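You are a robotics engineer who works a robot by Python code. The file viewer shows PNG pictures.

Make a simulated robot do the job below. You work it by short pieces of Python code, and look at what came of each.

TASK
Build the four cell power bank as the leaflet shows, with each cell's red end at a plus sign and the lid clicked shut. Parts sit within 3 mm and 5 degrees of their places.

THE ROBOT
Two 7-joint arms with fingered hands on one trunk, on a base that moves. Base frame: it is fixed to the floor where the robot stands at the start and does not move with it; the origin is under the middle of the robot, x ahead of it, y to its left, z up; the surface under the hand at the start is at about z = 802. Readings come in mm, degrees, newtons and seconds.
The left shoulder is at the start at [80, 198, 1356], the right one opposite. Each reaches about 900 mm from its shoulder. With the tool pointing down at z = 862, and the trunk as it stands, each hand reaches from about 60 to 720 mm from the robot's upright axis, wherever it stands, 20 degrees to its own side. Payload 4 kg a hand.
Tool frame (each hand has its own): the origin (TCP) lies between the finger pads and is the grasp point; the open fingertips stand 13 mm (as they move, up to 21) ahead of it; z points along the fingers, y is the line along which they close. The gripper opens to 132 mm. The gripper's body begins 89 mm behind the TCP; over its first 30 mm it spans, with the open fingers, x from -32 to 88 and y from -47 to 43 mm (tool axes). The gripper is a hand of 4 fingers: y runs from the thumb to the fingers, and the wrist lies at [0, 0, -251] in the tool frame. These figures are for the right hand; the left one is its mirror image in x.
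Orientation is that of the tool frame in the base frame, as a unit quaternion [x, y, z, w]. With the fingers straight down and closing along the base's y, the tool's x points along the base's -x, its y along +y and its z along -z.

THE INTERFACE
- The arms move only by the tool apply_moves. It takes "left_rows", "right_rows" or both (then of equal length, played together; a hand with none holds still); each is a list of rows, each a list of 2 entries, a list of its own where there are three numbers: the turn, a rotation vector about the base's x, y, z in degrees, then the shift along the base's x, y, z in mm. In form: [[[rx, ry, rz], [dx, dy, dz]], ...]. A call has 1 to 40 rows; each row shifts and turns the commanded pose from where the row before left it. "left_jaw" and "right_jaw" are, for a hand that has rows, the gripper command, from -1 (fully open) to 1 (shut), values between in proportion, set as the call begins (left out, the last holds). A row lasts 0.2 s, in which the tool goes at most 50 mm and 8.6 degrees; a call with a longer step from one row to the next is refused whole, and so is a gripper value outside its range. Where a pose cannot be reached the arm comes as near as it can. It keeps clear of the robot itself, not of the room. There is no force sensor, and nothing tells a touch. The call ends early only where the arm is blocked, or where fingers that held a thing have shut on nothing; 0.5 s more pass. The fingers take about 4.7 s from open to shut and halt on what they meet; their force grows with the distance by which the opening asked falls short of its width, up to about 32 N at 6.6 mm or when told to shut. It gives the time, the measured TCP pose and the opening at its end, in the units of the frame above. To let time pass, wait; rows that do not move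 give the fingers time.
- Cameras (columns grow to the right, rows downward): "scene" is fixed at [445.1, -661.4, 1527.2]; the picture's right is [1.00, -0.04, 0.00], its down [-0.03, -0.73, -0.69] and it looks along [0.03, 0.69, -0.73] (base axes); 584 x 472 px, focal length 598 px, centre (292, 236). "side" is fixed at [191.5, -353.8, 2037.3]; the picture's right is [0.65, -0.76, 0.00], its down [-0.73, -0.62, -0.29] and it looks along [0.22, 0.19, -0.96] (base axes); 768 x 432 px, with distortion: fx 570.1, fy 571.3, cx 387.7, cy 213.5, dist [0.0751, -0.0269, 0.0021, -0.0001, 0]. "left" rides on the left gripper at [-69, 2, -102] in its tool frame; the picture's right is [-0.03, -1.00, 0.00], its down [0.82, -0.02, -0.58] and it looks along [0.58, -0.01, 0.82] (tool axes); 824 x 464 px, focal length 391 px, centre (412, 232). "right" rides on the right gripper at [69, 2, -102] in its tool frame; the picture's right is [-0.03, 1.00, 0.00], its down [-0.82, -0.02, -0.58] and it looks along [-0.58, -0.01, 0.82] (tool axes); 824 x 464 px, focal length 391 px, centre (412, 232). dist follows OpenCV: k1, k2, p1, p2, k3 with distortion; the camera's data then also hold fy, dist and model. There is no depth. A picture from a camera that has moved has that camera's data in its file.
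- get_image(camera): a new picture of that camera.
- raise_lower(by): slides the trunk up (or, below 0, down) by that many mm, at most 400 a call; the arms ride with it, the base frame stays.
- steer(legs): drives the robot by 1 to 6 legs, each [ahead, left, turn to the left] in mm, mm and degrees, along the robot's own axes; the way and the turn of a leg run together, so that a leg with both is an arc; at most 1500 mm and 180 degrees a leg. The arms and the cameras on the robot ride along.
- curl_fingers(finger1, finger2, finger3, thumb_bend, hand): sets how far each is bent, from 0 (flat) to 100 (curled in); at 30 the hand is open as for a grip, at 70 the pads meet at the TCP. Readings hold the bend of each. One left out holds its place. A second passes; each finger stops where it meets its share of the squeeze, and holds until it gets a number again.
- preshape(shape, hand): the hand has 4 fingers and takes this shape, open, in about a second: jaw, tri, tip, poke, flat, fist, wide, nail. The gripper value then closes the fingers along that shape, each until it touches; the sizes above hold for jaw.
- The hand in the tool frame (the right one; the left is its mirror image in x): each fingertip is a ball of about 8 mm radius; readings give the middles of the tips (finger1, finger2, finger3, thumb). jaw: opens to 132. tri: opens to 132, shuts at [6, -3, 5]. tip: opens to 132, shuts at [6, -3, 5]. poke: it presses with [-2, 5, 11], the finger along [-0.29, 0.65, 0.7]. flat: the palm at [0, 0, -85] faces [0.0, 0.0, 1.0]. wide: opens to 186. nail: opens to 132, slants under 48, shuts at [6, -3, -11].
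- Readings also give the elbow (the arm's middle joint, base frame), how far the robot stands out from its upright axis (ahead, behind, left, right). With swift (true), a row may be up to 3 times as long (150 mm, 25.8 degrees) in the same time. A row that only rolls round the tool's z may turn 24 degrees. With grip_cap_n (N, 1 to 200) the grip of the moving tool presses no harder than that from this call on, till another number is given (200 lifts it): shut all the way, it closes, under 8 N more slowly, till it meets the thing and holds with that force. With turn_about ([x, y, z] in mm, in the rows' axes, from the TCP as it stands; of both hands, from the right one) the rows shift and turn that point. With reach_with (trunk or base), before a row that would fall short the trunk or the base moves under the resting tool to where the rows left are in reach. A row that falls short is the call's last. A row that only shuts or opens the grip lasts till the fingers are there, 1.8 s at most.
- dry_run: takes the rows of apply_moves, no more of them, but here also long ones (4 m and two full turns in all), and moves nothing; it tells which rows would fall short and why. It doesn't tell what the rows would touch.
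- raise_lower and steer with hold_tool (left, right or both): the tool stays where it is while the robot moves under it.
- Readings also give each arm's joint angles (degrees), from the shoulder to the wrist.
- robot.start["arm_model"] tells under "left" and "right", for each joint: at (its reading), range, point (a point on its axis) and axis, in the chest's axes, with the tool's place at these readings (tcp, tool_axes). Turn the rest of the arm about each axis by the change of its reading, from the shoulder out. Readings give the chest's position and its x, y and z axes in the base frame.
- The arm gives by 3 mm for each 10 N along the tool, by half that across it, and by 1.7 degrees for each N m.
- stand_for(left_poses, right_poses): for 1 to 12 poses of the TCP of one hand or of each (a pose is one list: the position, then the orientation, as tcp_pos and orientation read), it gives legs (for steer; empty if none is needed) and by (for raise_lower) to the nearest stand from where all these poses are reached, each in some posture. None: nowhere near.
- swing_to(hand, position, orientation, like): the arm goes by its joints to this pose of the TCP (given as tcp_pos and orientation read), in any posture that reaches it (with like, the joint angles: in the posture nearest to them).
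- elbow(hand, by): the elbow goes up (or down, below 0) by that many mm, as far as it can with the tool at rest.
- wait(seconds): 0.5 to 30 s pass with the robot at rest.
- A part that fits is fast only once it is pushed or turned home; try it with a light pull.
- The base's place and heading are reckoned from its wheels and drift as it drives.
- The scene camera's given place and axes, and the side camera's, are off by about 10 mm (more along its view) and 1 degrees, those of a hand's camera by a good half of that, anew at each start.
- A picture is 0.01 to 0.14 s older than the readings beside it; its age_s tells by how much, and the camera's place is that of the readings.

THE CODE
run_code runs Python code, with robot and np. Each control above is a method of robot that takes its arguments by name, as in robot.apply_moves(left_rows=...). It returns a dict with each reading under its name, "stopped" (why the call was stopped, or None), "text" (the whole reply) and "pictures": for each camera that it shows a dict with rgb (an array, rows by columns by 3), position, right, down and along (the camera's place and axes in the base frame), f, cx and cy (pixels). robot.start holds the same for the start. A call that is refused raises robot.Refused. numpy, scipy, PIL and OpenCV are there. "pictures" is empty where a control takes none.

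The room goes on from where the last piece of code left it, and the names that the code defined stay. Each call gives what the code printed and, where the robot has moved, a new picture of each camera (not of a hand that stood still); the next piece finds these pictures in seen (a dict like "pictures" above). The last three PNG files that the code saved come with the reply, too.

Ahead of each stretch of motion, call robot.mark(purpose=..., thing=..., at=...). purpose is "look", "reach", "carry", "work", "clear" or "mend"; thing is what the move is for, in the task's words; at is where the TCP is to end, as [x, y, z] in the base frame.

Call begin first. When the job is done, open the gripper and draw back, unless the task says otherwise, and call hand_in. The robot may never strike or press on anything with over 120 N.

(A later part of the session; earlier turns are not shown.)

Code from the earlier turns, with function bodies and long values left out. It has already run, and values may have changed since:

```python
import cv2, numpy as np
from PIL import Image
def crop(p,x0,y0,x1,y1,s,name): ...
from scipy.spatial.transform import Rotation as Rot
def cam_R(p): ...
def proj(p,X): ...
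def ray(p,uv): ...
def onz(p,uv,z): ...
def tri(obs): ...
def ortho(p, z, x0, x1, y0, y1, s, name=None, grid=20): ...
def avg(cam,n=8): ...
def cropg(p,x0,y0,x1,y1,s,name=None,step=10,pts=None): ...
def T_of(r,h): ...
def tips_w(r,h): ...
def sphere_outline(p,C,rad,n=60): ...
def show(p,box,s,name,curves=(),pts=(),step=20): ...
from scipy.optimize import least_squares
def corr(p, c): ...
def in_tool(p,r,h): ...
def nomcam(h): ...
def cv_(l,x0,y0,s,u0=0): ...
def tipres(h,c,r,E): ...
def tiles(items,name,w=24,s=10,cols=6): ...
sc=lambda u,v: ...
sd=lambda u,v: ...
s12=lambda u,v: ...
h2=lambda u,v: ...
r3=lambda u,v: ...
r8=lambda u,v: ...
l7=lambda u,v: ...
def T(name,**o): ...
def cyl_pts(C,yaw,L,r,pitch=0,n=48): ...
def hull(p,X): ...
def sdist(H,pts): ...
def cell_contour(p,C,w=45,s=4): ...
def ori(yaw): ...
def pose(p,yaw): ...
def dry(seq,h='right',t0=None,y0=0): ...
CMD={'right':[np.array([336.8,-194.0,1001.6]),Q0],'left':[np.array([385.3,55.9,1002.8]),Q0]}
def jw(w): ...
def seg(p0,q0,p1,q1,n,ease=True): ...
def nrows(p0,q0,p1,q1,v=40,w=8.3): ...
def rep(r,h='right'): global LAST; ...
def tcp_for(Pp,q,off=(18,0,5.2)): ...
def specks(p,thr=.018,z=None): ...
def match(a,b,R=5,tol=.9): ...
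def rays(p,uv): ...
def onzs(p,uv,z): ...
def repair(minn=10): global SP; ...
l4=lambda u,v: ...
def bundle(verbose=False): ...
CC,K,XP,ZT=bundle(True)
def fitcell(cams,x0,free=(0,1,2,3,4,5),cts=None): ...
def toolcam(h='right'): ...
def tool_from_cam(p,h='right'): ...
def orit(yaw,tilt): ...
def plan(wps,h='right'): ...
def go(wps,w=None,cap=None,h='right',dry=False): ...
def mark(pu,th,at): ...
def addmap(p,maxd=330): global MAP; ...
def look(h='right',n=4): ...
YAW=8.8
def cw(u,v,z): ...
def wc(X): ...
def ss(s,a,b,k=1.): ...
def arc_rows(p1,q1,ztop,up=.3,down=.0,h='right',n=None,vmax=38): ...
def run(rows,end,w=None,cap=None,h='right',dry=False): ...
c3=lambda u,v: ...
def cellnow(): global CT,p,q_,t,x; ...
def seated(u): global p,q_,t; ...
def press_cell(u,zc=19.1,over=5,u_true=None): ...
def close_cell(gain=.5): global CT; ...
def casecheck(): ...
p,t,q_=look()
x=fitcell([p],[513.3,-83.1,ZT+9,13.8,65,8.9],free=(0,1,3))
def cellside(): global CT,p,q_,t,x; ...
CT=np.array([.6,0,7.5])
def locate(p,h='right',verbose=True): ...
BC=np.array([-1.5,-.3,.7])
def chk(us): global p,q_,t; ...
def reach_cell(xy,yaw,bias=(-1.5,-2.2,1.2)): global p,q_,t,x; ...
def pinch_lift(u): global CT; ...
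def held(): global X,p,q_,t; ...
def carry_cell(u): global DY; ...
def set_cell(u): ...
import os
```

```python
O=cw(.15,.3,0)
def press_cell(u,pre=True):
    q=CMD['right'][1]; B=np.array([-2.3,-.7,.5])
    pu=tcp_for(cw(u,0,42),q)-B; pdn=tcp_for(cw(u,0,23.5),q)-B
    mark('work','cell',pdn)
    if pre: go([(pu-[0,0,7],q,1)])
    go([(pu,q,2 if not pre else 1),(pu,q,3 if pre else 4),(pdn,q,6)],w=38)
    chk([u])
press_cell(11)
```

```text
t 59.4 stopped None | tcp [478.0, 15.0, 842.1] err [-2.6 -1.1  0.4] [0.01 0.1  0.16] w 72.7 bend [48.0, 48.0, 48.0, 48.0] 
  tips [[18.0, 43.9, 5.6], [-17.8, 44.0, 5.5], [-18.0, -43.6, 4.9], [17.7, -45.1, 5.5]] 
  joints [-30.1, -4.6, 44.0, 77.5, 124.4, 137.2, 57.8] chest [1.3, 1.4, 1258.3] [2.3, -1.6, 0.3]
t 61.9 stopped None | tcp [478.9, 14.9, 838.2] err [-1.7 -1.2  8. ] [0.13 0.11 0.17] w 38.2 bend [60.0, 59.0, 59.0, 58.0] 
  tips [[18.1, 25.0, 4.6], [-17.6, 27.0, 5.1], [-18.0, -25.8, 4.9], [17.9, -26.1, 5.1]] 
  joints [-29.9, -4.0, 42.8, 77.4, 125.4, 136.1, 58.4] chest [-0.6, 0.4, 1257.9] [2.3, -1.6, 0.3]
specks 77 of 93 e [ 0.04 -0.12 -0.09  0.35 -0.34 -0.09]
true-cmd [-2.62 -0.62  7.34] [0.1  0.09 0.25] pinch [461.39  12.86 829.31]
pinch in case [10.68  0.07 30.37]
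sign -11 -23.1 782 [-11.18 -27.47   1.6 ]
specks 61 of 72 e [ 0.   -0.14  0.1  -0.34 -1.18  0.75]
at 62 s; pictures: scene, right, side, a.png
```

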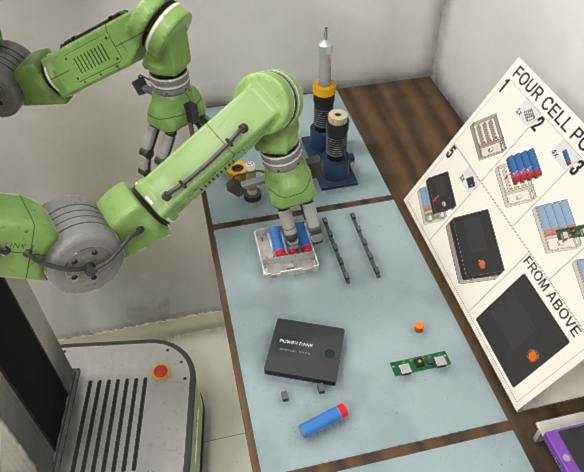

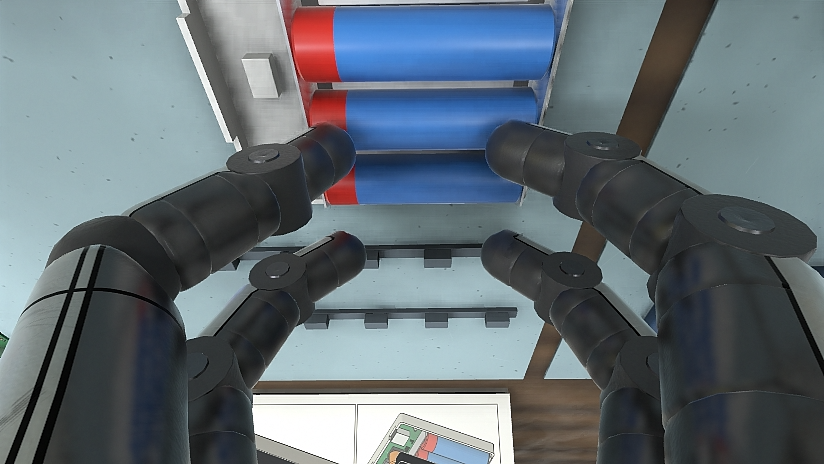

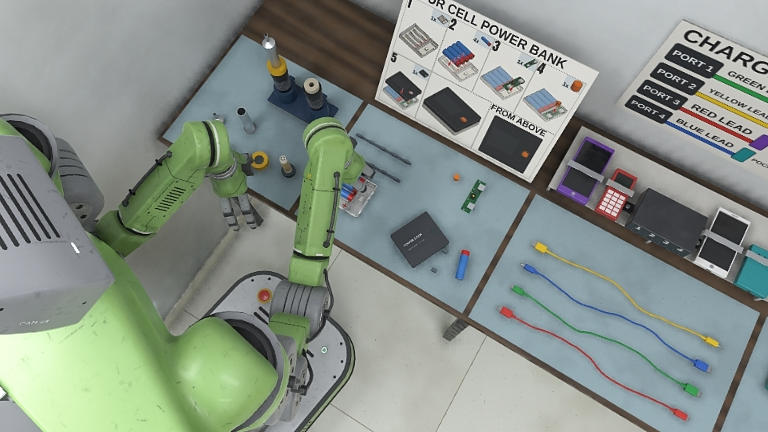

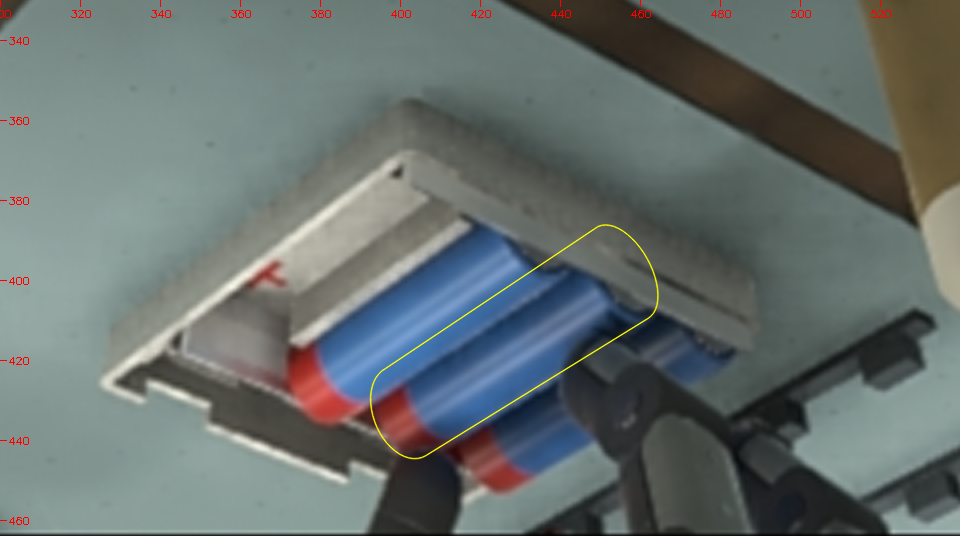

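```python
NEAR=np.array([18,0,5.2]); FAR=np.array([-18,0,5.2])
PIN=FAR
q=orit(115,-2); pg=tcp_for([486.8,-308.3,ZT+12.2],q,FAR)
mark('reach','cell',pg)
r=run(*arc_rows(pg-[-1,-2.6,1.],q,ZT+56,up=.2,down=.3),w=80)
if r:
    p,t,q_=look()
    x=fitcell([p],[486.8,-308.3,ZT+9,25,65,8.9],free=(0,1,2,3,5))
    x=fitcell([p],[486.8,-308.3,ZT+9,25,65,8.9],free=(0,1,3,4,5))
    print('cell-pinch',(x[:3]-t-q_.apply(PIN)).round(2),'in tool',q_.inv().apply(x[:3]-t).round(2))
```

```text
rows 21
t 67.0 stopped None | tcp [494.4, -322.9, 816.9] err [-0.9 -1.1  0.9] [ 0.18 -0.02 -0.09] w 80.6 bend [46.0, 46.0, 46.0, 46.0] 
  tips [[17.8, 48.2, 5.4], [-17.6, 48.2, 5.8], [-17.9, -47.2, 4.8], [18.2, -47.9, 6.1]] 
  joints [16.0, -13.5, 69.6, 47.5, 132.9, 128.0, -87.0] chest [1.7, -1.4, 1258.4] [2.3, -1.6, 0.3]
specks 39 of 119 e [-0.23 -0.1   0.05  0.37 -2.7   0.19]
true-cmd [-0.99 -2.46 -0.28] [ 0.38  0.04 -0.1 ] pinch [ 486.83 -308.11  809.98]
[ 486.92 -307.91  807.48   25.01   65.      8.9 ] 0.14
[ 487.06 -308.22  807.95   25.01   64.71    8.86] 0.14
cell-pinch [ 0.23 -0.12 -2.03] in tool [-17.86  -0.15   7.24]
at 67 s; pictures: scene, right, side
```

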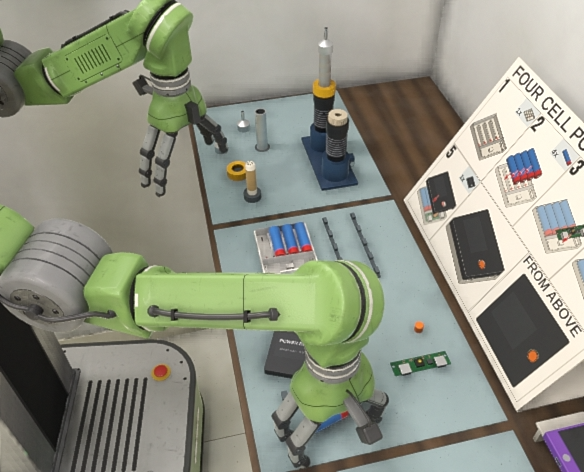

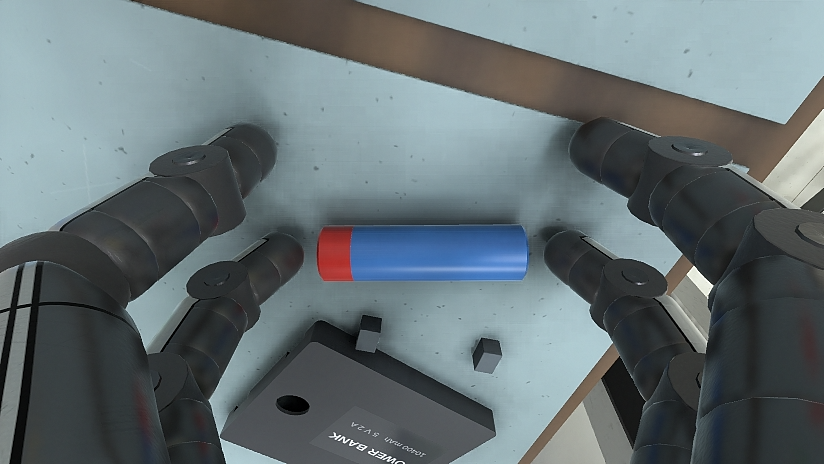

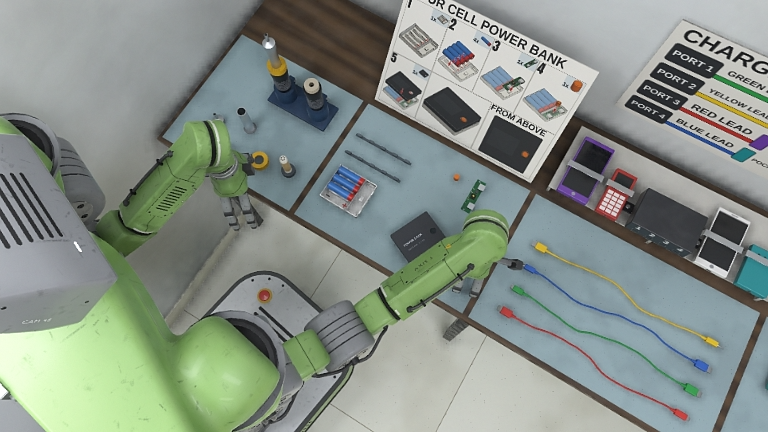

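```python
addmap(p,240); K['r11']=p
p1=CMD['right'][0]+[0,0,.6]; q=CMD['right'][1]
go([(p1,q,1),(p1,q,4)],w=58,cap=11)
CT=np.array([-18,0,8]); cellnow()
mark('carry','cell',tcp_for(cw(-33,0,21),orit(YAW,6),CT))
go([(p1+[0,0,16],q,2)]); cellnow()
```

```text
t 69.4 stopped None | tcp [494.1, -322.9, 816.9] err [-1.2 -1.1  0.3] [ 0.18 -0.02 -0.09] w 59.2 bend [53.0, 51.0, 51.0, 52.0] 
  tips [[17.7, 37.6, 5.2], [-18.0, 39.3, 4.7], [-18.4, -38.4, 5.5], [18.2, -37.4, 5.7]] 
  joints [16.0, -13.5, 69.6, 47.5, 132.9, 128.0, -87.1] chest [1.5, -1.4, 1258.4] [2.3, -1.6, 0.3]
specks 91 of 104 e [-0.24 -0.06  0.06  0.13 -2.71  0.07]
true-cmd [-1.15 -2.41 -0.83] [ 0.4   0.1  -0.09] pinch [ 486.66 -308.06  810.04]
[ 486.6  -308.3   807.78   24.38   65.      8.86    0.83] 0.14
cell in tool [-17.87   0.16   7.46] case [ -13.53 -321.17    8.83] dyaw 105.58
t 70.3 stopped None | tcp [493.8, -322.4, 833.4] err [-1.5 -0.6  0.8] [ 0.12 -0.11  0.01] w 58.9 bend [53.0, 51.0, 52.0, 52.0] 
  tips [[17.7, 37.6, 5.2], [-17.8, 37.7, 6.6], [-18.4, -38.4, 5.5], [18.2, -37.4, 5.7]] 
  joints [16.1, -14.0, 72.4, 47.1, 131.0, 130.9, -89.0] chest [1.6, -1.4, 1258.4] [2.3, -1.6, 0.3]
specks 100 of 115 e [-0.17 -0.13  0.01  0.11 -4.06  0.46]
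true-cmd [-1.38 -2.94 -0.55] [ 0.34 -0.13 -0.09] pinch [ 486.46 -308.59  826.27]
[ 486.64 -308.97  823.88   24.66   65.      8.88    1.64] 0.13
cell in tool [-17.66   0.     7.61] case [ -13.59 -321.84   24.93] dyaw 105.86
at 70 s; pictures: scene, right, side
```

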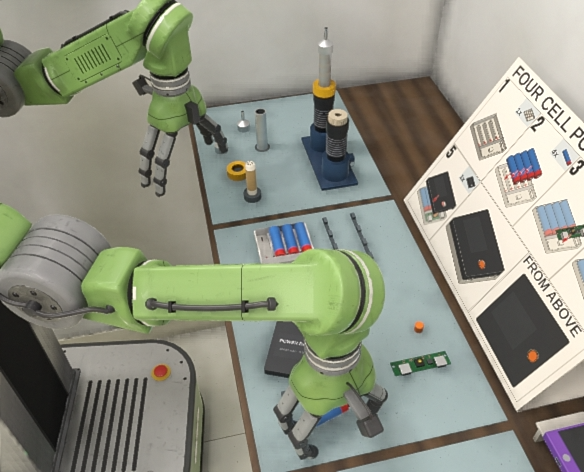

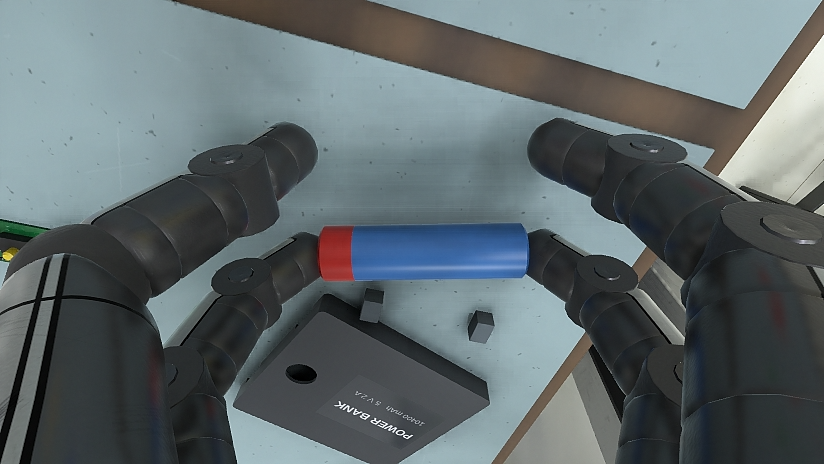

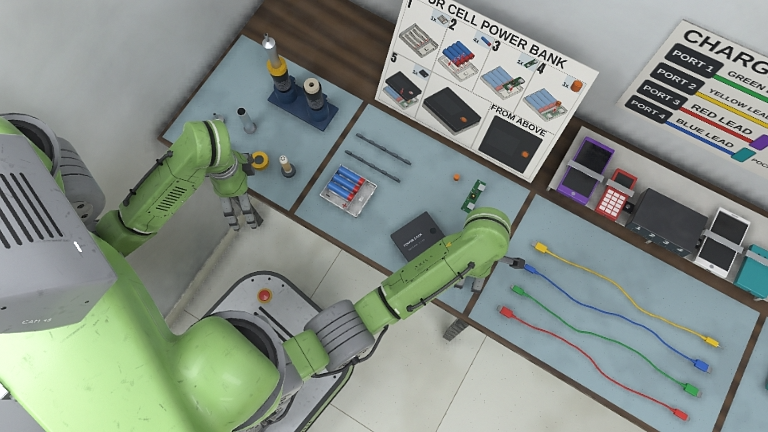

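```python
K['r12']=p
DY=x[3]-np.degrees(np.arctan2(*q_.apply([0,-1,0])[1::-1])); print('dy',DY)
q=orit(YAW-DY-.2,5); ph=tcp_for(cw(-33,0,32),q,CT)-[-1.9,-.2,.3]
mark('carry','cell',tcp_for(cw(-33,0,21),q,CT))
r=run(*arc_rows(ph,q,ZT+50,up=.15,down=.2,vmax=32),w=55)
if r: held()
```

```text
dy -0.25185634326561157
rows 20
t 74.9 stopped None | tcp [399.1, 2.4, 835.9] err [-3.  -1.1 -0.8] [0.17 0.18 0.11] w 56.4 bend [53.0, 52.0, 52.0, 54.0] 
  tips [[18.8, 35.4, 5.2], [-17.4, 37.6, 4.8], [-17.6, -38.1, 5.9], [18.1, -35.9, 4.9]] 
  joints [-33.3, -13.9, 43.6, 89.8, 113.0, 153.8, 48.3] chest [-0.0, 0.8, 1259.3] [2.3, -1.6, 0.3]
specks 68 of 97 e [-0.02  0.09  0.04 -0.4  -2.01  0.49]
true-cmd [-1.98 -0.47 -1.42] [0.23 0.23 0.26] pinch [418.26   5.96 831.6 ]
cell in case [-33.14  -0.14  30.22] dyaw 0.06
at 75 s; pictures: scene, right, side, b.png
```

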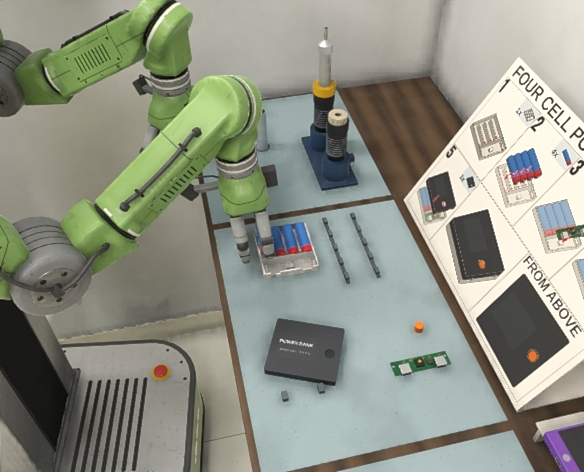

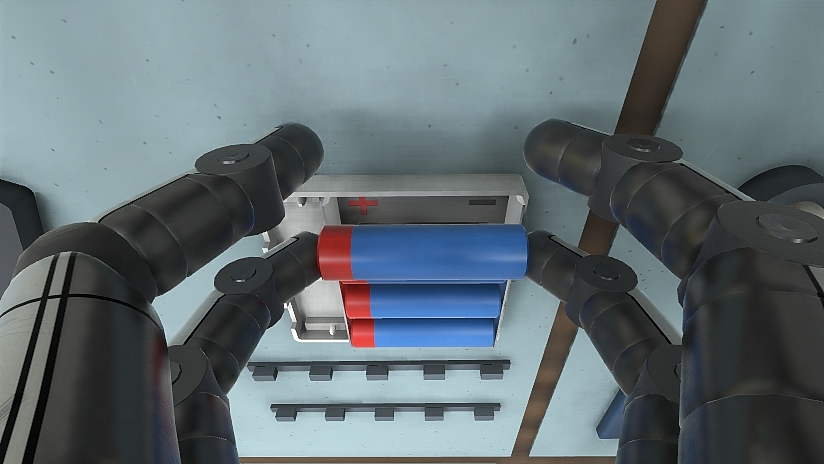

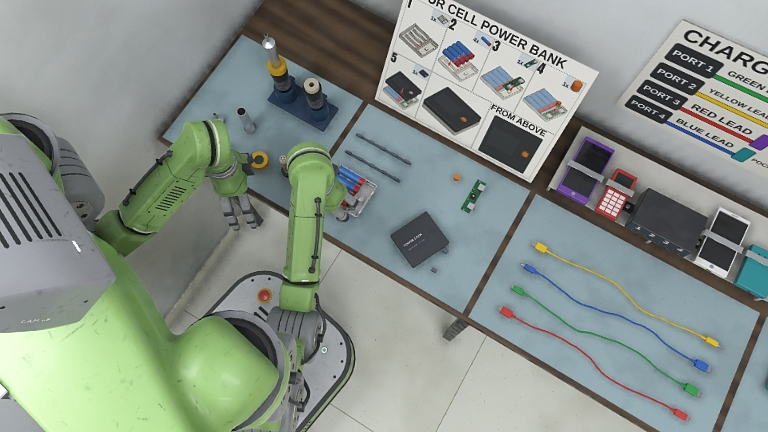

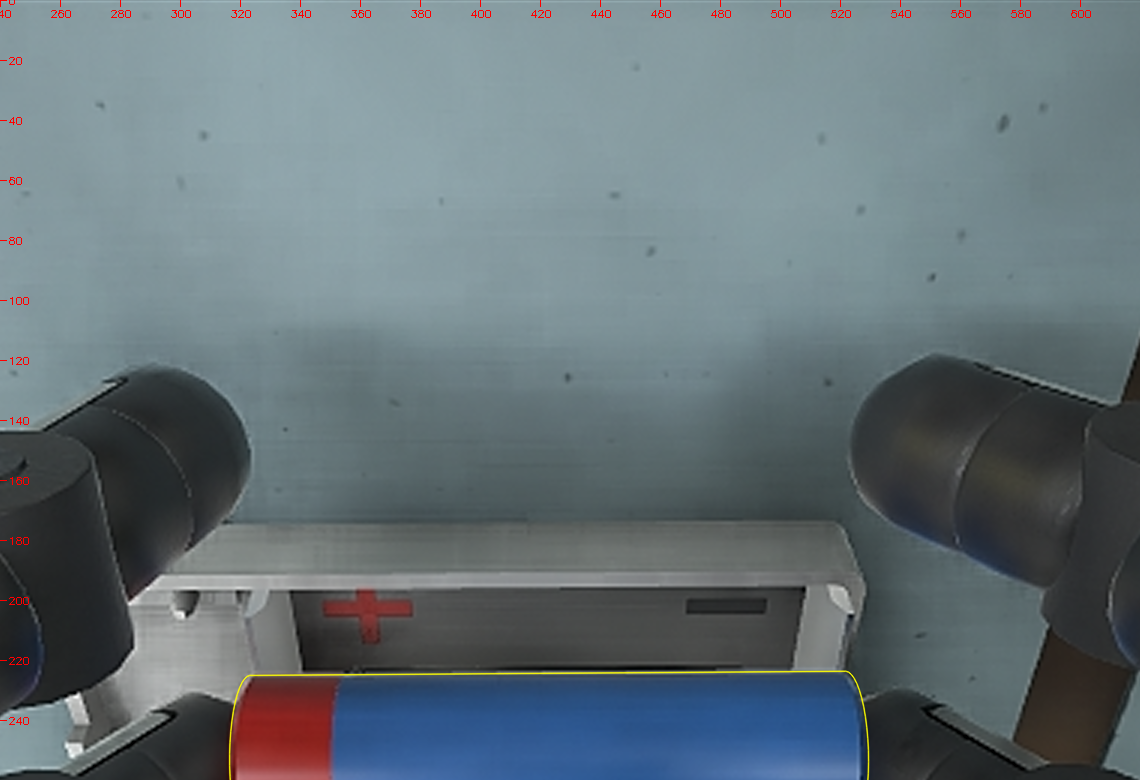

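```python
print([wc(onz(p,(240+u/3,v/3),ZT+1.6)).round(2) for u,v in((367,608),(726,606))])
K['r13']=p; addmap(p,200)
d=cw(-32.9,0.2,21.5)-X
go([(CMD['right'][0]+d,CMD['right'][1],3)]); held(); os.remove('b.png')
if np.abs(wc(X)-[-33,0,21.3]).max()<1.6:
    mark('clear','cell',CMD['right'][0]); go([(*CMD['right'],1)],w=78)
    pl=locate(avg('left'),'left')
    show(pl,(300,330,540,464),4,'a.png',[hull(pl,cyl_pts(cw(-33,0,19.1),YAW-90,65,9))])
```

```text
[array([-32.61, -22.98,   1.6 ]), array([-32.5 ,  23.13,   1.6 ])]
t 76.0 stopped None | tcp [401.4, 3.0, 828.4] err [-0.9 -0.9  0.4] [0.16 0.18 0.23] w 55.9 bend [53.0, 52.0, 52.0, 54.0] 
  tips [[18.8, 35.4, 5.2], [-17.4, 37.6, 4.8], [-17.6, -38.1, 5.9], [18.1, -35.9, 4.9]] 
  joints [-33.3, -12.9, 40.9, 90.7, 115.0, 151.5, 50.3] chest [-0.1, 0.7, 1259.3] [2.3, -1.6, 0.3]
specks 84 of 109 e [-0.02  0.13 -0.06  1.26 -0.84  0.69]
true-cmd [-1.86 -0.07 -0.4 ] [0.25 0.16 0.31] pinch [418.56   6.75 823.92]
cell in case [-32.71   0.59  22.54] dyaw 0.11
t 78.0 stopped None | tcp [401.3, 3.0, 828.4] err [-1.  -0.9  0.4] [0.16 0.18 0.23] w 76.6 bend [47.0, 47.0, 47.0, 47.0] 
  tips [[18.0, 47.0, 5.2], [-18.2, 46.1, 5.1], [-18.3, -46.3, 4.8], [17.5, -47.6, 5.2]] 
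  joints [-33.3, -13.0, 40.9, 90.7, 115.0, 151.5, 50.3] chest [-0.1, 0.7, 1259.3] [2.3, -1.6, 0.3]
specks 52 of 66 e [ 0.03 -0.11  0.04 -0.38 -0.91 -0.41]
at 78 s; pictures: scene, right, side, a.png
```

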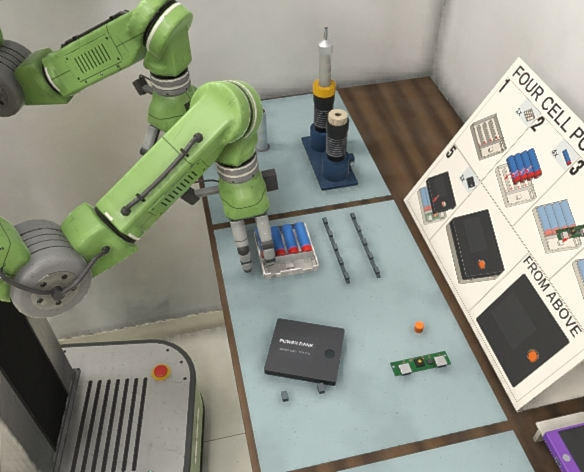

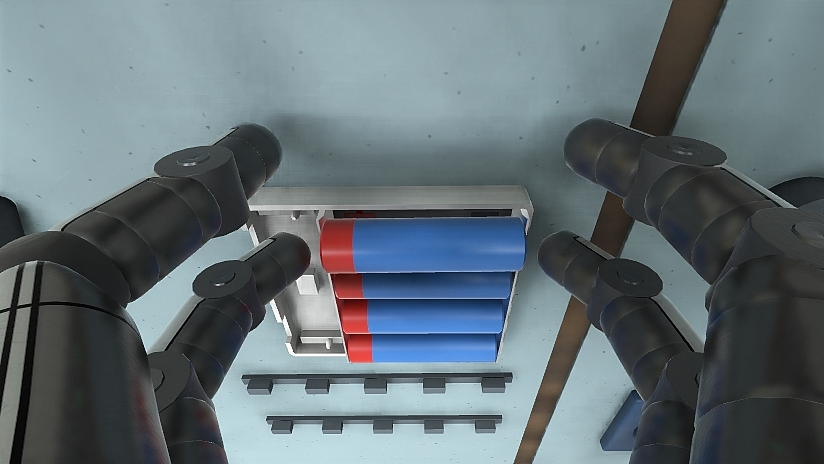

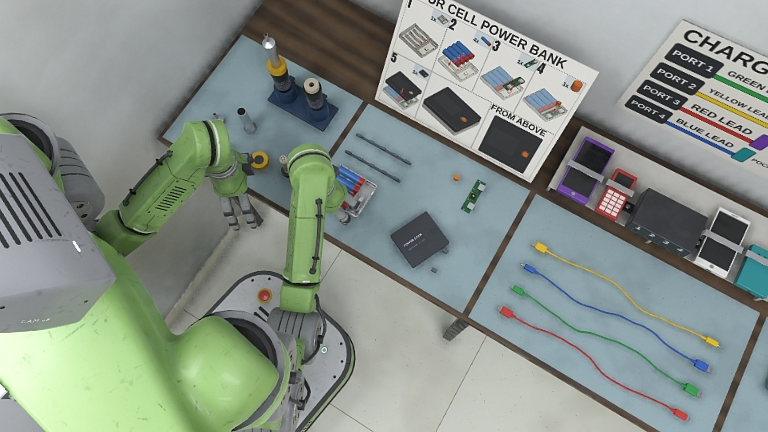

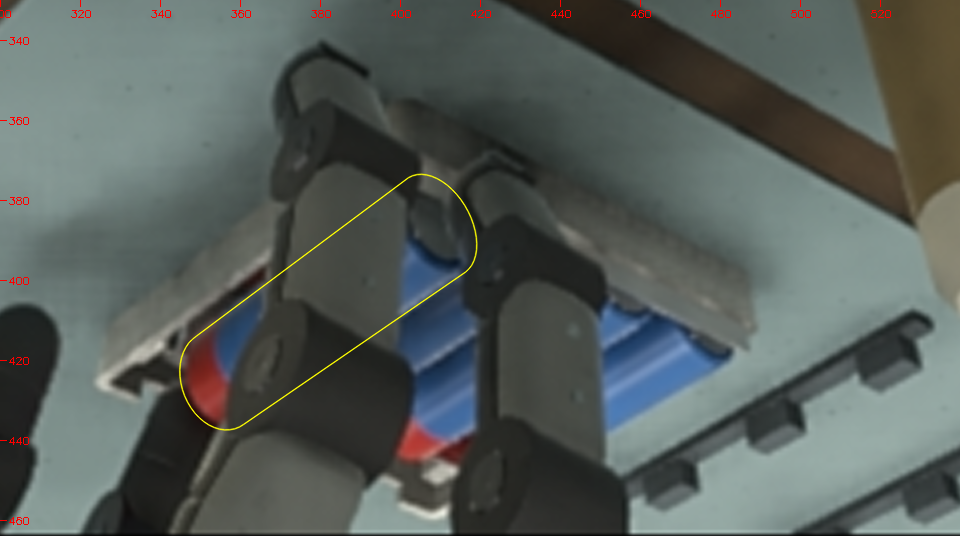

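```python
p,t,q_=look(); NAILPIC=(pl,t,q_)
q=CMD['right'][1]; B=np.array([-2.,-.3,0])
pu=tcp_for(cw(-32.7,0,42),q,FAR)-B; pdn=tcp_for(cw(-32.7,0,23.3),q,FAR)-B
mark('work','cell',pdn)
go([(pu,q,2),(pu,q,3),(pdn,q,6)],w=38)
chk([-33])
a=show(NAILPIC[0],(355,325,445,400),12,'b.png',[sphere_outline(NAILPIC[0],NAILPIC[1]+NAILPIC[2].apply([s_,46.8,5.2]),8.2) for s_ in(18,-18)],step=5)
```

```text
specks 86 of 106 e [-0.02  0.12 -0.06  0.76 -1.22  1.16]
true-cmd [-1.9  -0.58 -0.92] [0.25 0.17 0.3 ] pinch [418.52   6.24 823.39]
t 80.7 stopped None | tcp [400.8, 4.3, 833.7] err [-1.6  0.7  7.8] [ 0.46 -0.71  0.23] w 37.3 bend [58.0, 60.0, 60.0, 58.0] 
  tips [[17.9, 26.7, 5.2], [-18.3, 24.4, 3.2], [-18.3, -25.6, 3.6], [17.9, -27.0, 4.9]] 
  joints [-33.4, -13.6, 41.8, 90.4, 116.4, 149.5, 52.0] chest [-0.3, 0.7, 1263.5] [2.3, -1.6, 0.3]
specks 75 of 91 e [-0.06  0.13 -0.07  0.26 -0.9   0.23]
true-cmd [-1.46  0.61  6.47] [ 0.48 -0.67  0.31] pinch [419.09   7.2  828.95]
pinch in case [-31.99   0.94  30.  ]
specks 57 of 67 e [ 0.1  -0.15  0.02 -1.32 -1.49 -0.02]
at 81 s; pictures: scene, right, side, a.png, b.png
```

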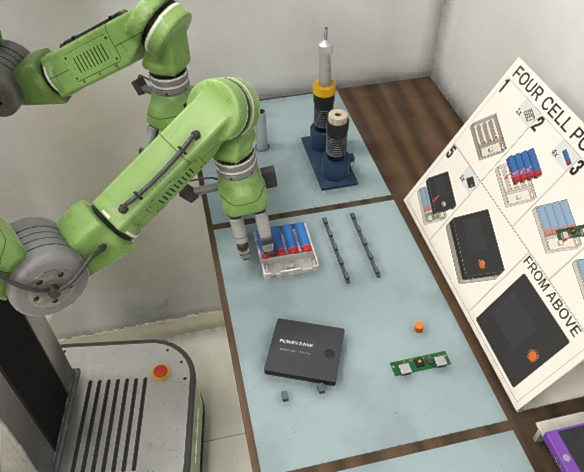

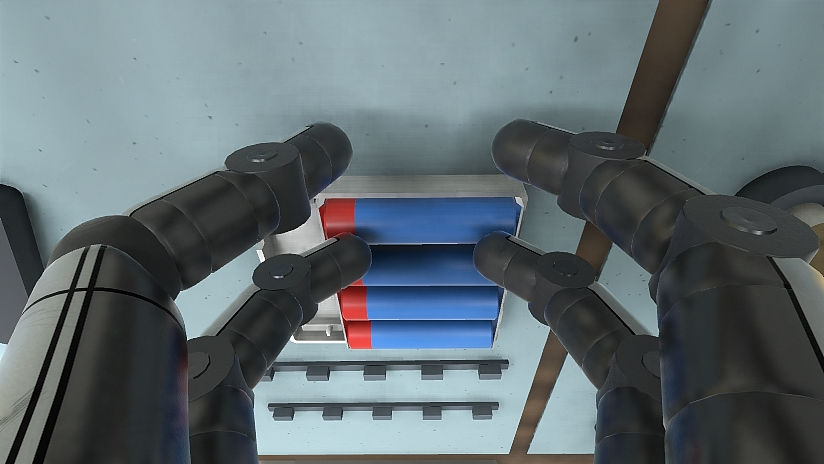

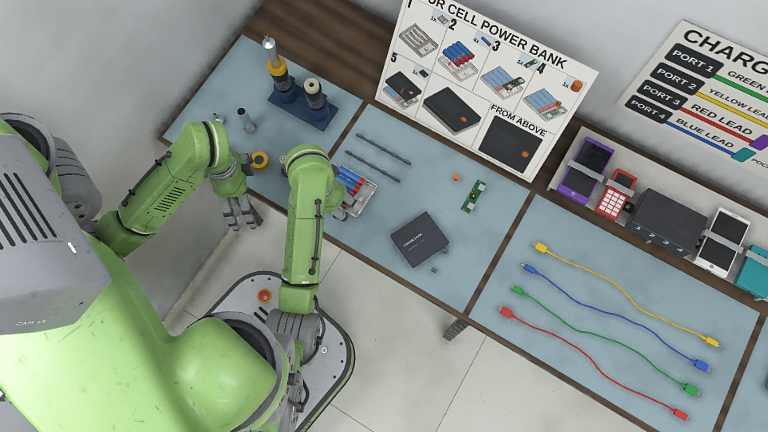

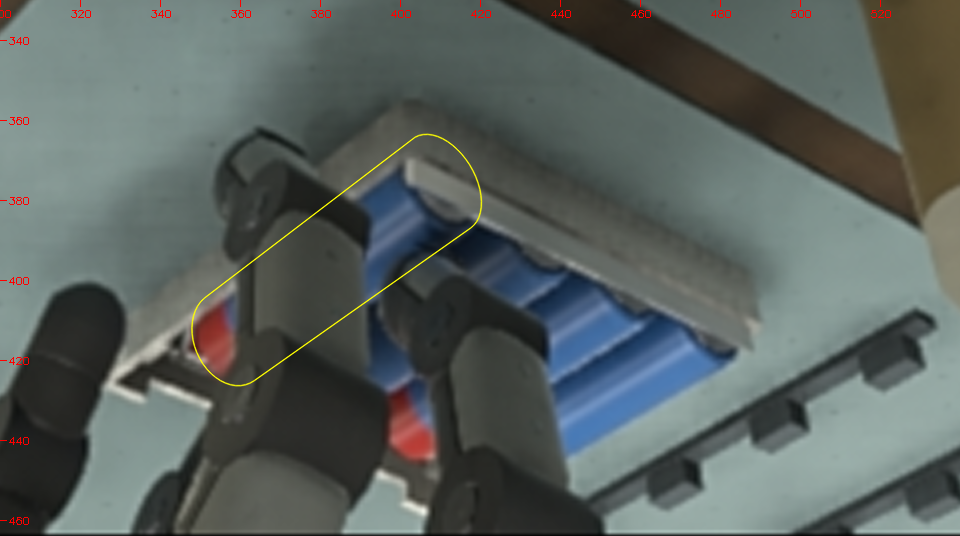

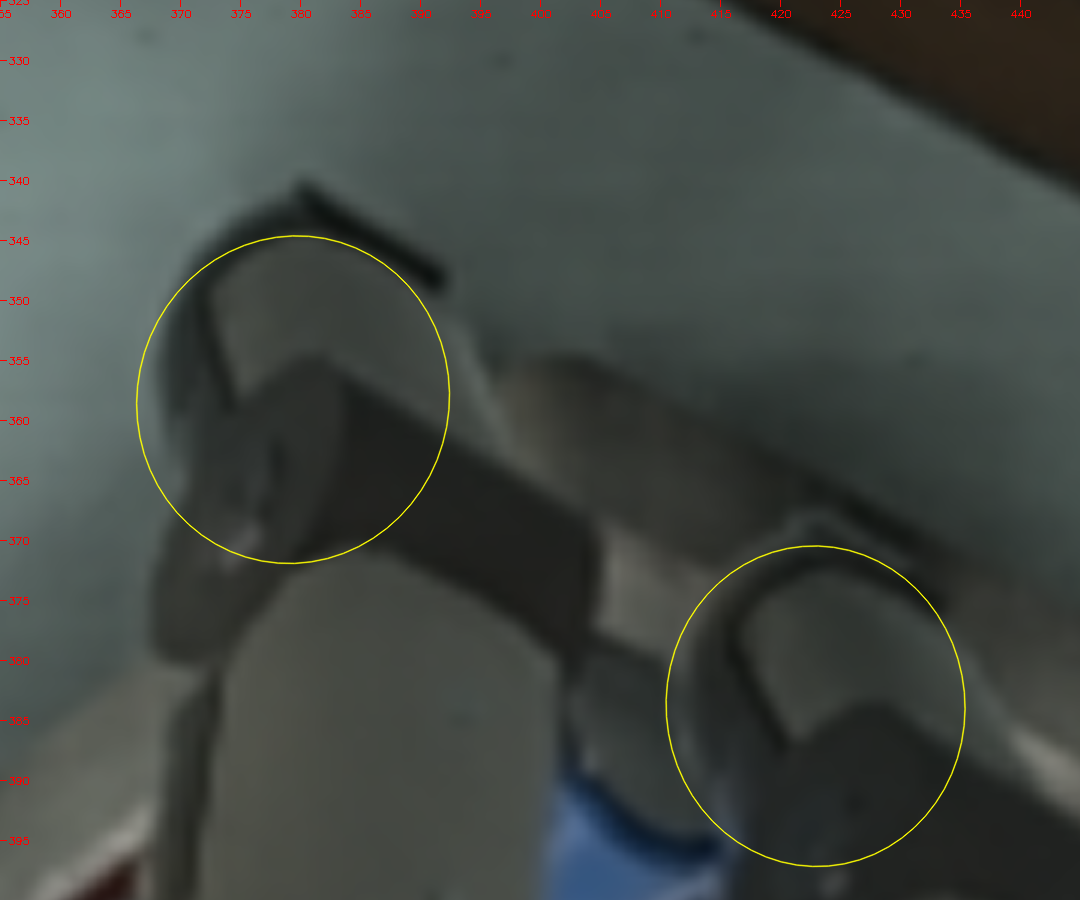

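```python
K['r14']=p
def nail(pl,t,q_,uvs,x0=18):
    f=lambda a:np.concatenate([proj(pl,t+q_.apply([x0+s_*a[0],a[1],a[2]]))-uv for s_,uv in zip((1,-1),uvs)])
    s=least_squares(f,[5,48,15]); print('nail',s.x.round(2),s.fun.round(2))
nail(*NAILPIC,[(380.3,339.7),(392.6,347.8)])
nail(pl,t,q_,[(365,361.8),(376.5,369.5)])
cropg(K['r8'],305,230,545,380,6,'a.png')
cropg(K['r2'],10,0,130,115,8,'b.png')
a=cropg(K['r7'],165,0,325,130,5);b=cropg(K['r7'],200,140,360,270,5);Image.fromarray(np.hstack([a,b])).save('c.png')
```

```text
nail [ 5.11 52.6  13.14] [-0.15  0.24  0.15 -0.24]
nail [ 4.82 34.42 11.77] [-0.19  0.33  0.2  -0.33]
at 81 s; pictures: a.png, b.png, c.png
```

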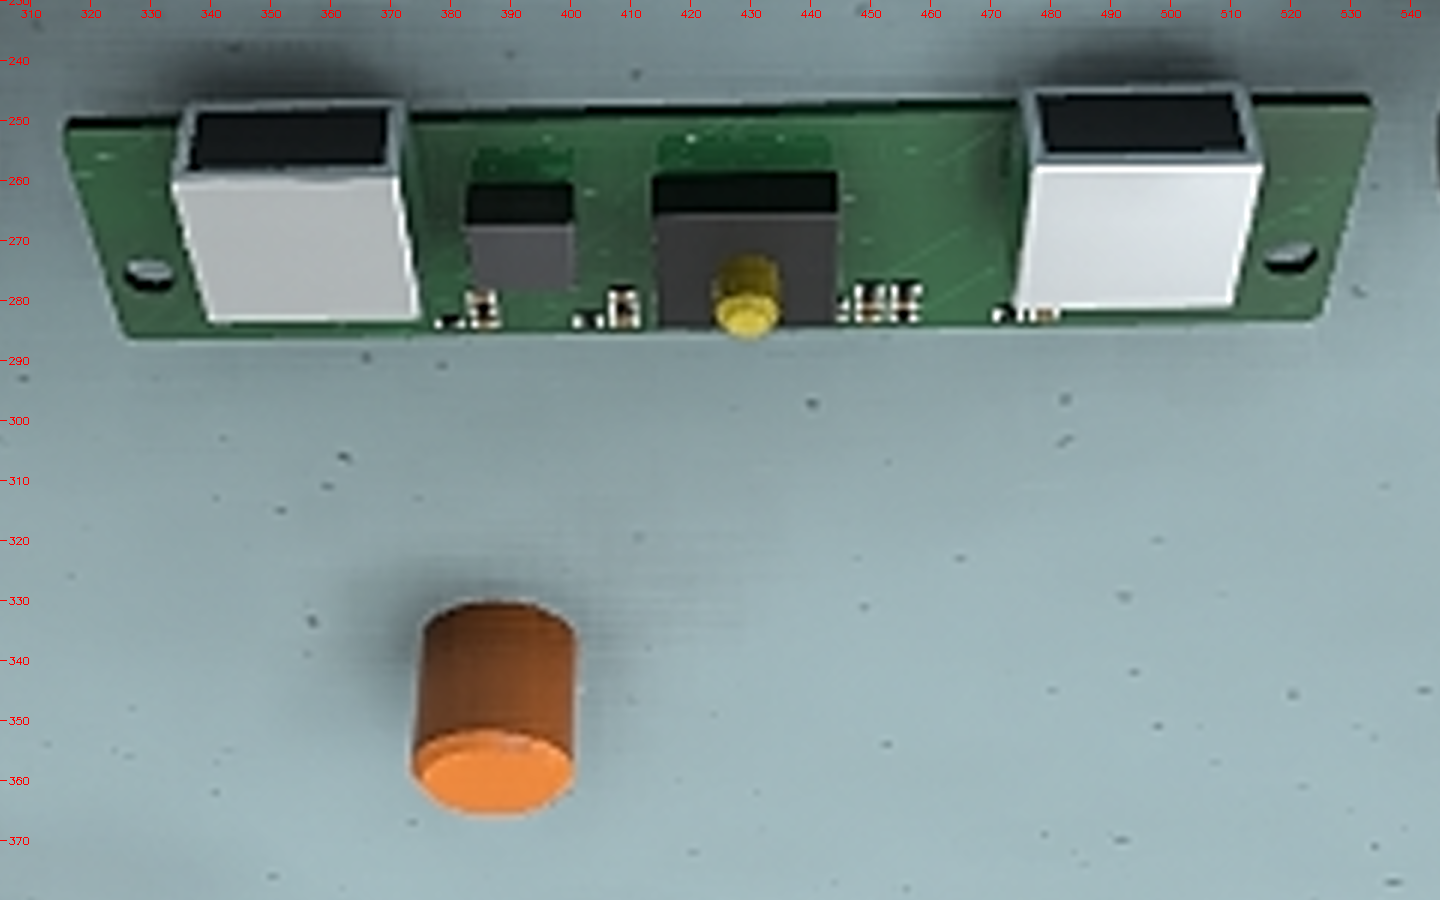

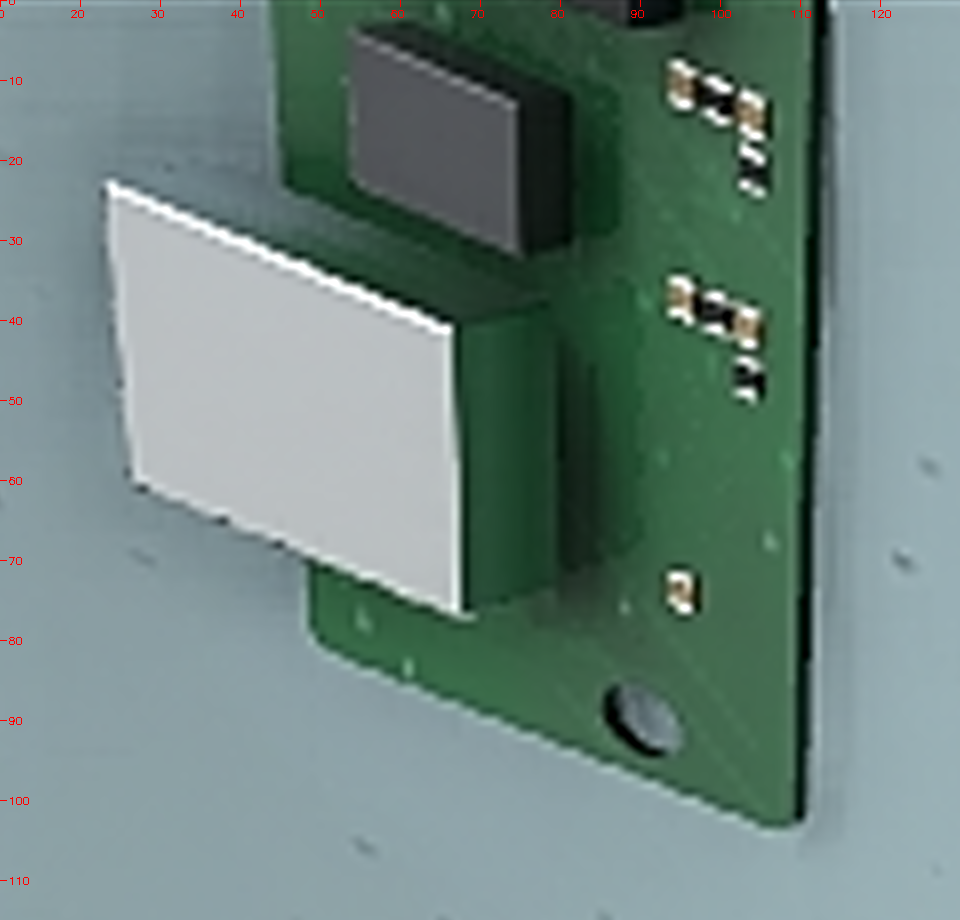

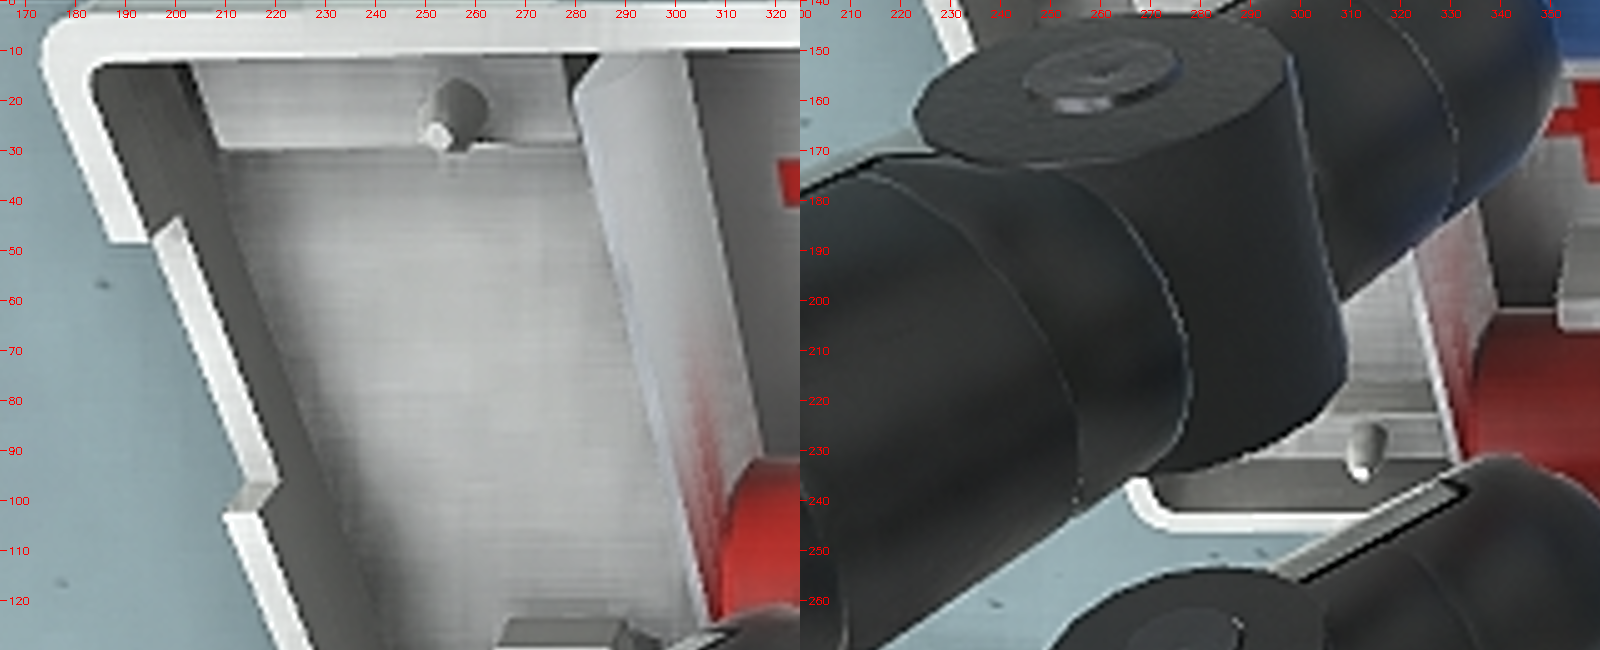

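```python
def T(name,**o):
    X,res=tri([(K[k],uv) for k,uv in o.items()]); print(name,X.round(2),'h',round(X[2]-ZT,2),'case',wc(X).round(2)[:2],[r.tolist() for r in res]); return X
a6=lambda u,v:(305+u/6,230+v/6); b8=lambda u,v:(10+u/8,v/8); r12=lambda u,v:(360+u/12,300+v/12); c4=lambda u,v:(200+u/3,100+v/3)
U1=T('usb far front outer',r8=a6(174,180),r2=b8(133,482))
U2=T('usb far front inner',r8=a6(398,175),r2=b8(107,181))
U3=T('usb far back outer',r8=a6(209,321),r2=b8(462,612))
U4=T('usb far back inner',r8=a6(419,317),r2=b8(452,326))
H2=T('hole far',r8=a6(150,276),r2=b8(643,718))
T('corner',r8=a6(125,338),r2=b8(795,838))
BT=T('button top',r8=a6(497,777),r2=h2(430,214),r1=(286.7,52.5))
T('pin1',r7=(165+438/5,135/5),r13=(240+180/3,614/3))
T('pin2',r7=(200+562/5,140+473/5),r3=(180+555/5,600/5),r4=c4(647,565))
T('post',r10=(240+30/3,165/3),r4=c4(893,523)) ; T('post b',r10=(240+61/3,279/3),r4=c4(893,523))
T('notch top',r3=(180+246/5,538/5),r4=c4(707,476)); T('notch bot',r3=(180+258/5,514/5),r4=c4(709,453))
T('plate corner',r10=(240+270/3,602/3),r4=c4(609,640))
zb=H2[2]
pts={'h1':(a6(1290,258),zb),'h2':(a6(150,276),zb),'c1':(a6(1378,105),zb),'c2':(a6(62,129),zb),'c3':(a6(125,338),zb),'c4':(a6(1322,320),zb),'u1':(a6(1262,165),U1[2]),'u2':(a6(1234,305),U1[2]),'u3':(a6(1035,166),U1[2]),'u4':(a6(174,180),U1[2]),'u5':(a6(419,317),U1[2]),'sw1':(a6(653,175),zb),'sw2':(a6(836,172),zb),'usbfoot':(a6(1247,85),zb)}
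Wd={k:onz(K['r8'],*v) for k,v in pts.items()}
dv=Wd['h2']-Wd['h1']; BY=np.degrees(np.arctan2(dv[1],dv[0])); BO=(Wd['h1']+Wd['h2'])/2; Rb=Rot.from_euler('z',BY,degrees=True).as_matrix(); print(BO,BY)
for k,v in Wd.items(): print(k,((v-BO)@Rb).round(2))
for z in(7,8,9,10): print('plunger',z,((onz(K['r8'],a6(748,317),ZT+z)-BO)@Rb).round(2))
for z in(3,4,5): print('switch top',z,((onz(K['r8'],a6(653,215),ZT+z)-BO)@Rb).round(2))
```

```text
usb far front outer [ 666.3  -234.42  806.68] h 7.74 case [ 175.35 -275.66] [[-0.2, 0.1], [0.0, -0.2]]
usb far front inner [ 652.72 -236.83  806.58] h 7.63 case [ 161.56 -275.96] [[-0.1, 0.1], [0.0, -0.2]]
usb far back outer [ 663.86 -220.75  806.73] h 7.78 case [ 175.03 -261.77] [[0.3, -0.1], [-0.1, 0.3]]
usb far back inner [ 650.3  -223.14  806.67] h 7.73 case [ 161.27 -262.06] [[0.2, -0.1], [-0.0, 0.3]]
hole far [ 668.81 -216.19  800.01] h 1.07 case [ 180.62 -258.03] [[0.2, -0.1], [-0.0, 0.2]]
corner [ 670.74 -208.61  799.9 ] h 0.95 case [ 183.69 -250.82] [[-0.0, 0.0], [0.0, -0.0]]
button top [ 639.73 -169.54  810.93] h 11.98 case [ 159.01 -207.48] [[0.5, -0.2], [0.1, 0.3], [-0.2, 0.3]]
pin1 [419.15 -38.03 810.27] h 11.32 case [-38.85 -43.77] [[0.3, -0.1], [-0.2, 0.1]]
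pin2 [495.48 -26.65 809.6 ] h 10.65 case [ 38.33 -44.2 ] [[-0.6, -0.4], [0.5, 0.3], [-0.2, 0.3]]
post [458.93 -39.21 800.96] h 2.01 case [  0.29 -51.02] [[11.7, 15.5], [12.3, -3.9]]
post b [464.89 -39.33 804.45] h 5.51 case [  6.16 -52.05] [[0.4, 0.4], [0.4, -0.2]]
notch top [493.85 -46.48 809.78] h 10.84 case [ 33.69 -63.54] [[0.2, 0.3], [0.3, -0.1]]
notch bot [493.78 -46.9  806.45] h 7.51 case [ 33.55 -63.95] [[-0.1, -0.1], [-0.1, 0.0]]
plate corner [497.53 -16.2  815.07] h 16.13 case [ 41.96 -34.18] [[-0.1, -0.2], [-0.2, 0.1]]
[ 630.68936925 -222.89958816  800.01298747] 10.065239654996317
h1 [-38.8  -0.    0. ]
h2 [38.8 -0.   0. ]
c1 [-41.92 -15.15   0.  ]
c2 [ 41.66 -15.11   0.  ]
c3 [41.88  6.92  0.  ]
c4 [-42.09   6.91   0.  ]
u1 [-33.2  -17.28   6.67]
u2 [-33.43  -3.59   6.67]
u3 [-19.53 -17.54   6.67]
u4 [ 32.96 -17.61   6.67]
u5 [19.37 -3.62  6.67]
sw1 [ 3.92 -9.64  0.  ]
sw2 [-8.   -9.63  0.  ]
usbfoot [-33.44 -17.22   0.  ]
plunger 7 [-2.1  -2.13  5.93]
plunger 8 [-2.09 -3.44  6.93]
plunger 9 [-2.07 -4.74  7.93]
plunger 10 [-2.06 -6.04  8.93]
switch top 3 [ 3.97 -7.9   1.93]
switch top 4 [ 3.92 -9.09  2.93]
switch top 5 [  3.87 -10.28   3.93]
at 81 s; pictures: none, as the robot has not moved
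```

```python
PIN=NEAR
q=orit(BY-90,2); G=BO+Rb@[0,-8.3,0]; pg=tcp_for([*G[:2],ZT+15],q,NEAR)
mark('reach','board',pg-[0,0,4.5])
r=run(*arc_rows(pg-[-.8,-2.5,.8],q,ZT+52,up=.2,down=.3),w=82)
# board model about the middle between its holes, z=0 on its top face
def rect(u0,u1,v0,v1,z): return np.array([[u0,v0,z],[u1,v0,z],[u1,v1,z],[u0,v1,z]],float)
def circ(u,v,z,r,n=32): a=np.linspace(0,2*np.pi,n,endpoint=False); return np.c_[u+r*np.cos(a),v+r*np.sin(a),np.full(n,z)]
BM=[rect(-41.9,41.9,-15.1,6.9,0),rect(19.4,33.2,-17.5,-3.6,6.65),rect(-33.2,-19.4,-17.5,-3.6,6.65),circ(38.8,0,0,1.6),circ(-38.8,0,0,1.6),rect(-8,3.95,-9.65,2.3,3.4),circ(-2.05,-3.7,7.2,2)]
if r:
    p,t,q_=look(); print('pinch in board',((t+q_.apply(PIN)-BO)@Rb).round(2))
    show(p,(220,50,630,220),4,'a.png',[proj(p,m@Rb.T+BO) for m in BM])
```

```text
rows 18
t 84.7 stopped None | tcp [635.0, -246.1, 819.7] err [-1.1  0.   0.7] [-0.12  0.    0.  ] w 82.7 bend [45.0, 45.0, 45.0, 45.0] 
  tips [[18.4, 49.7, 6.0], [-18.5, 49.0, 4.7], [-18.6, -48.3, 5.3], [18.5, -49.1, 4.8]] 
  joints [4.1, 39.3, 4.3, 59.8, 131.6, 128.9, 119.2] chest [2.6, 0.0, 1263.5] [2.3, -1.6, 0.3]
specks 66 of 146 e [-0.25  0.08  0.02 -0.27 -0.83  0.42]
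true-cmd [-0.21 -0.78 -0.87] [-0.3  -0.13 -0.03] pinch [ 632.76 -229.38  812.18]
pinch in board [ 0.9  -6.75 12.17]
at 85 s; pictures: scene, right, side, a.png
```

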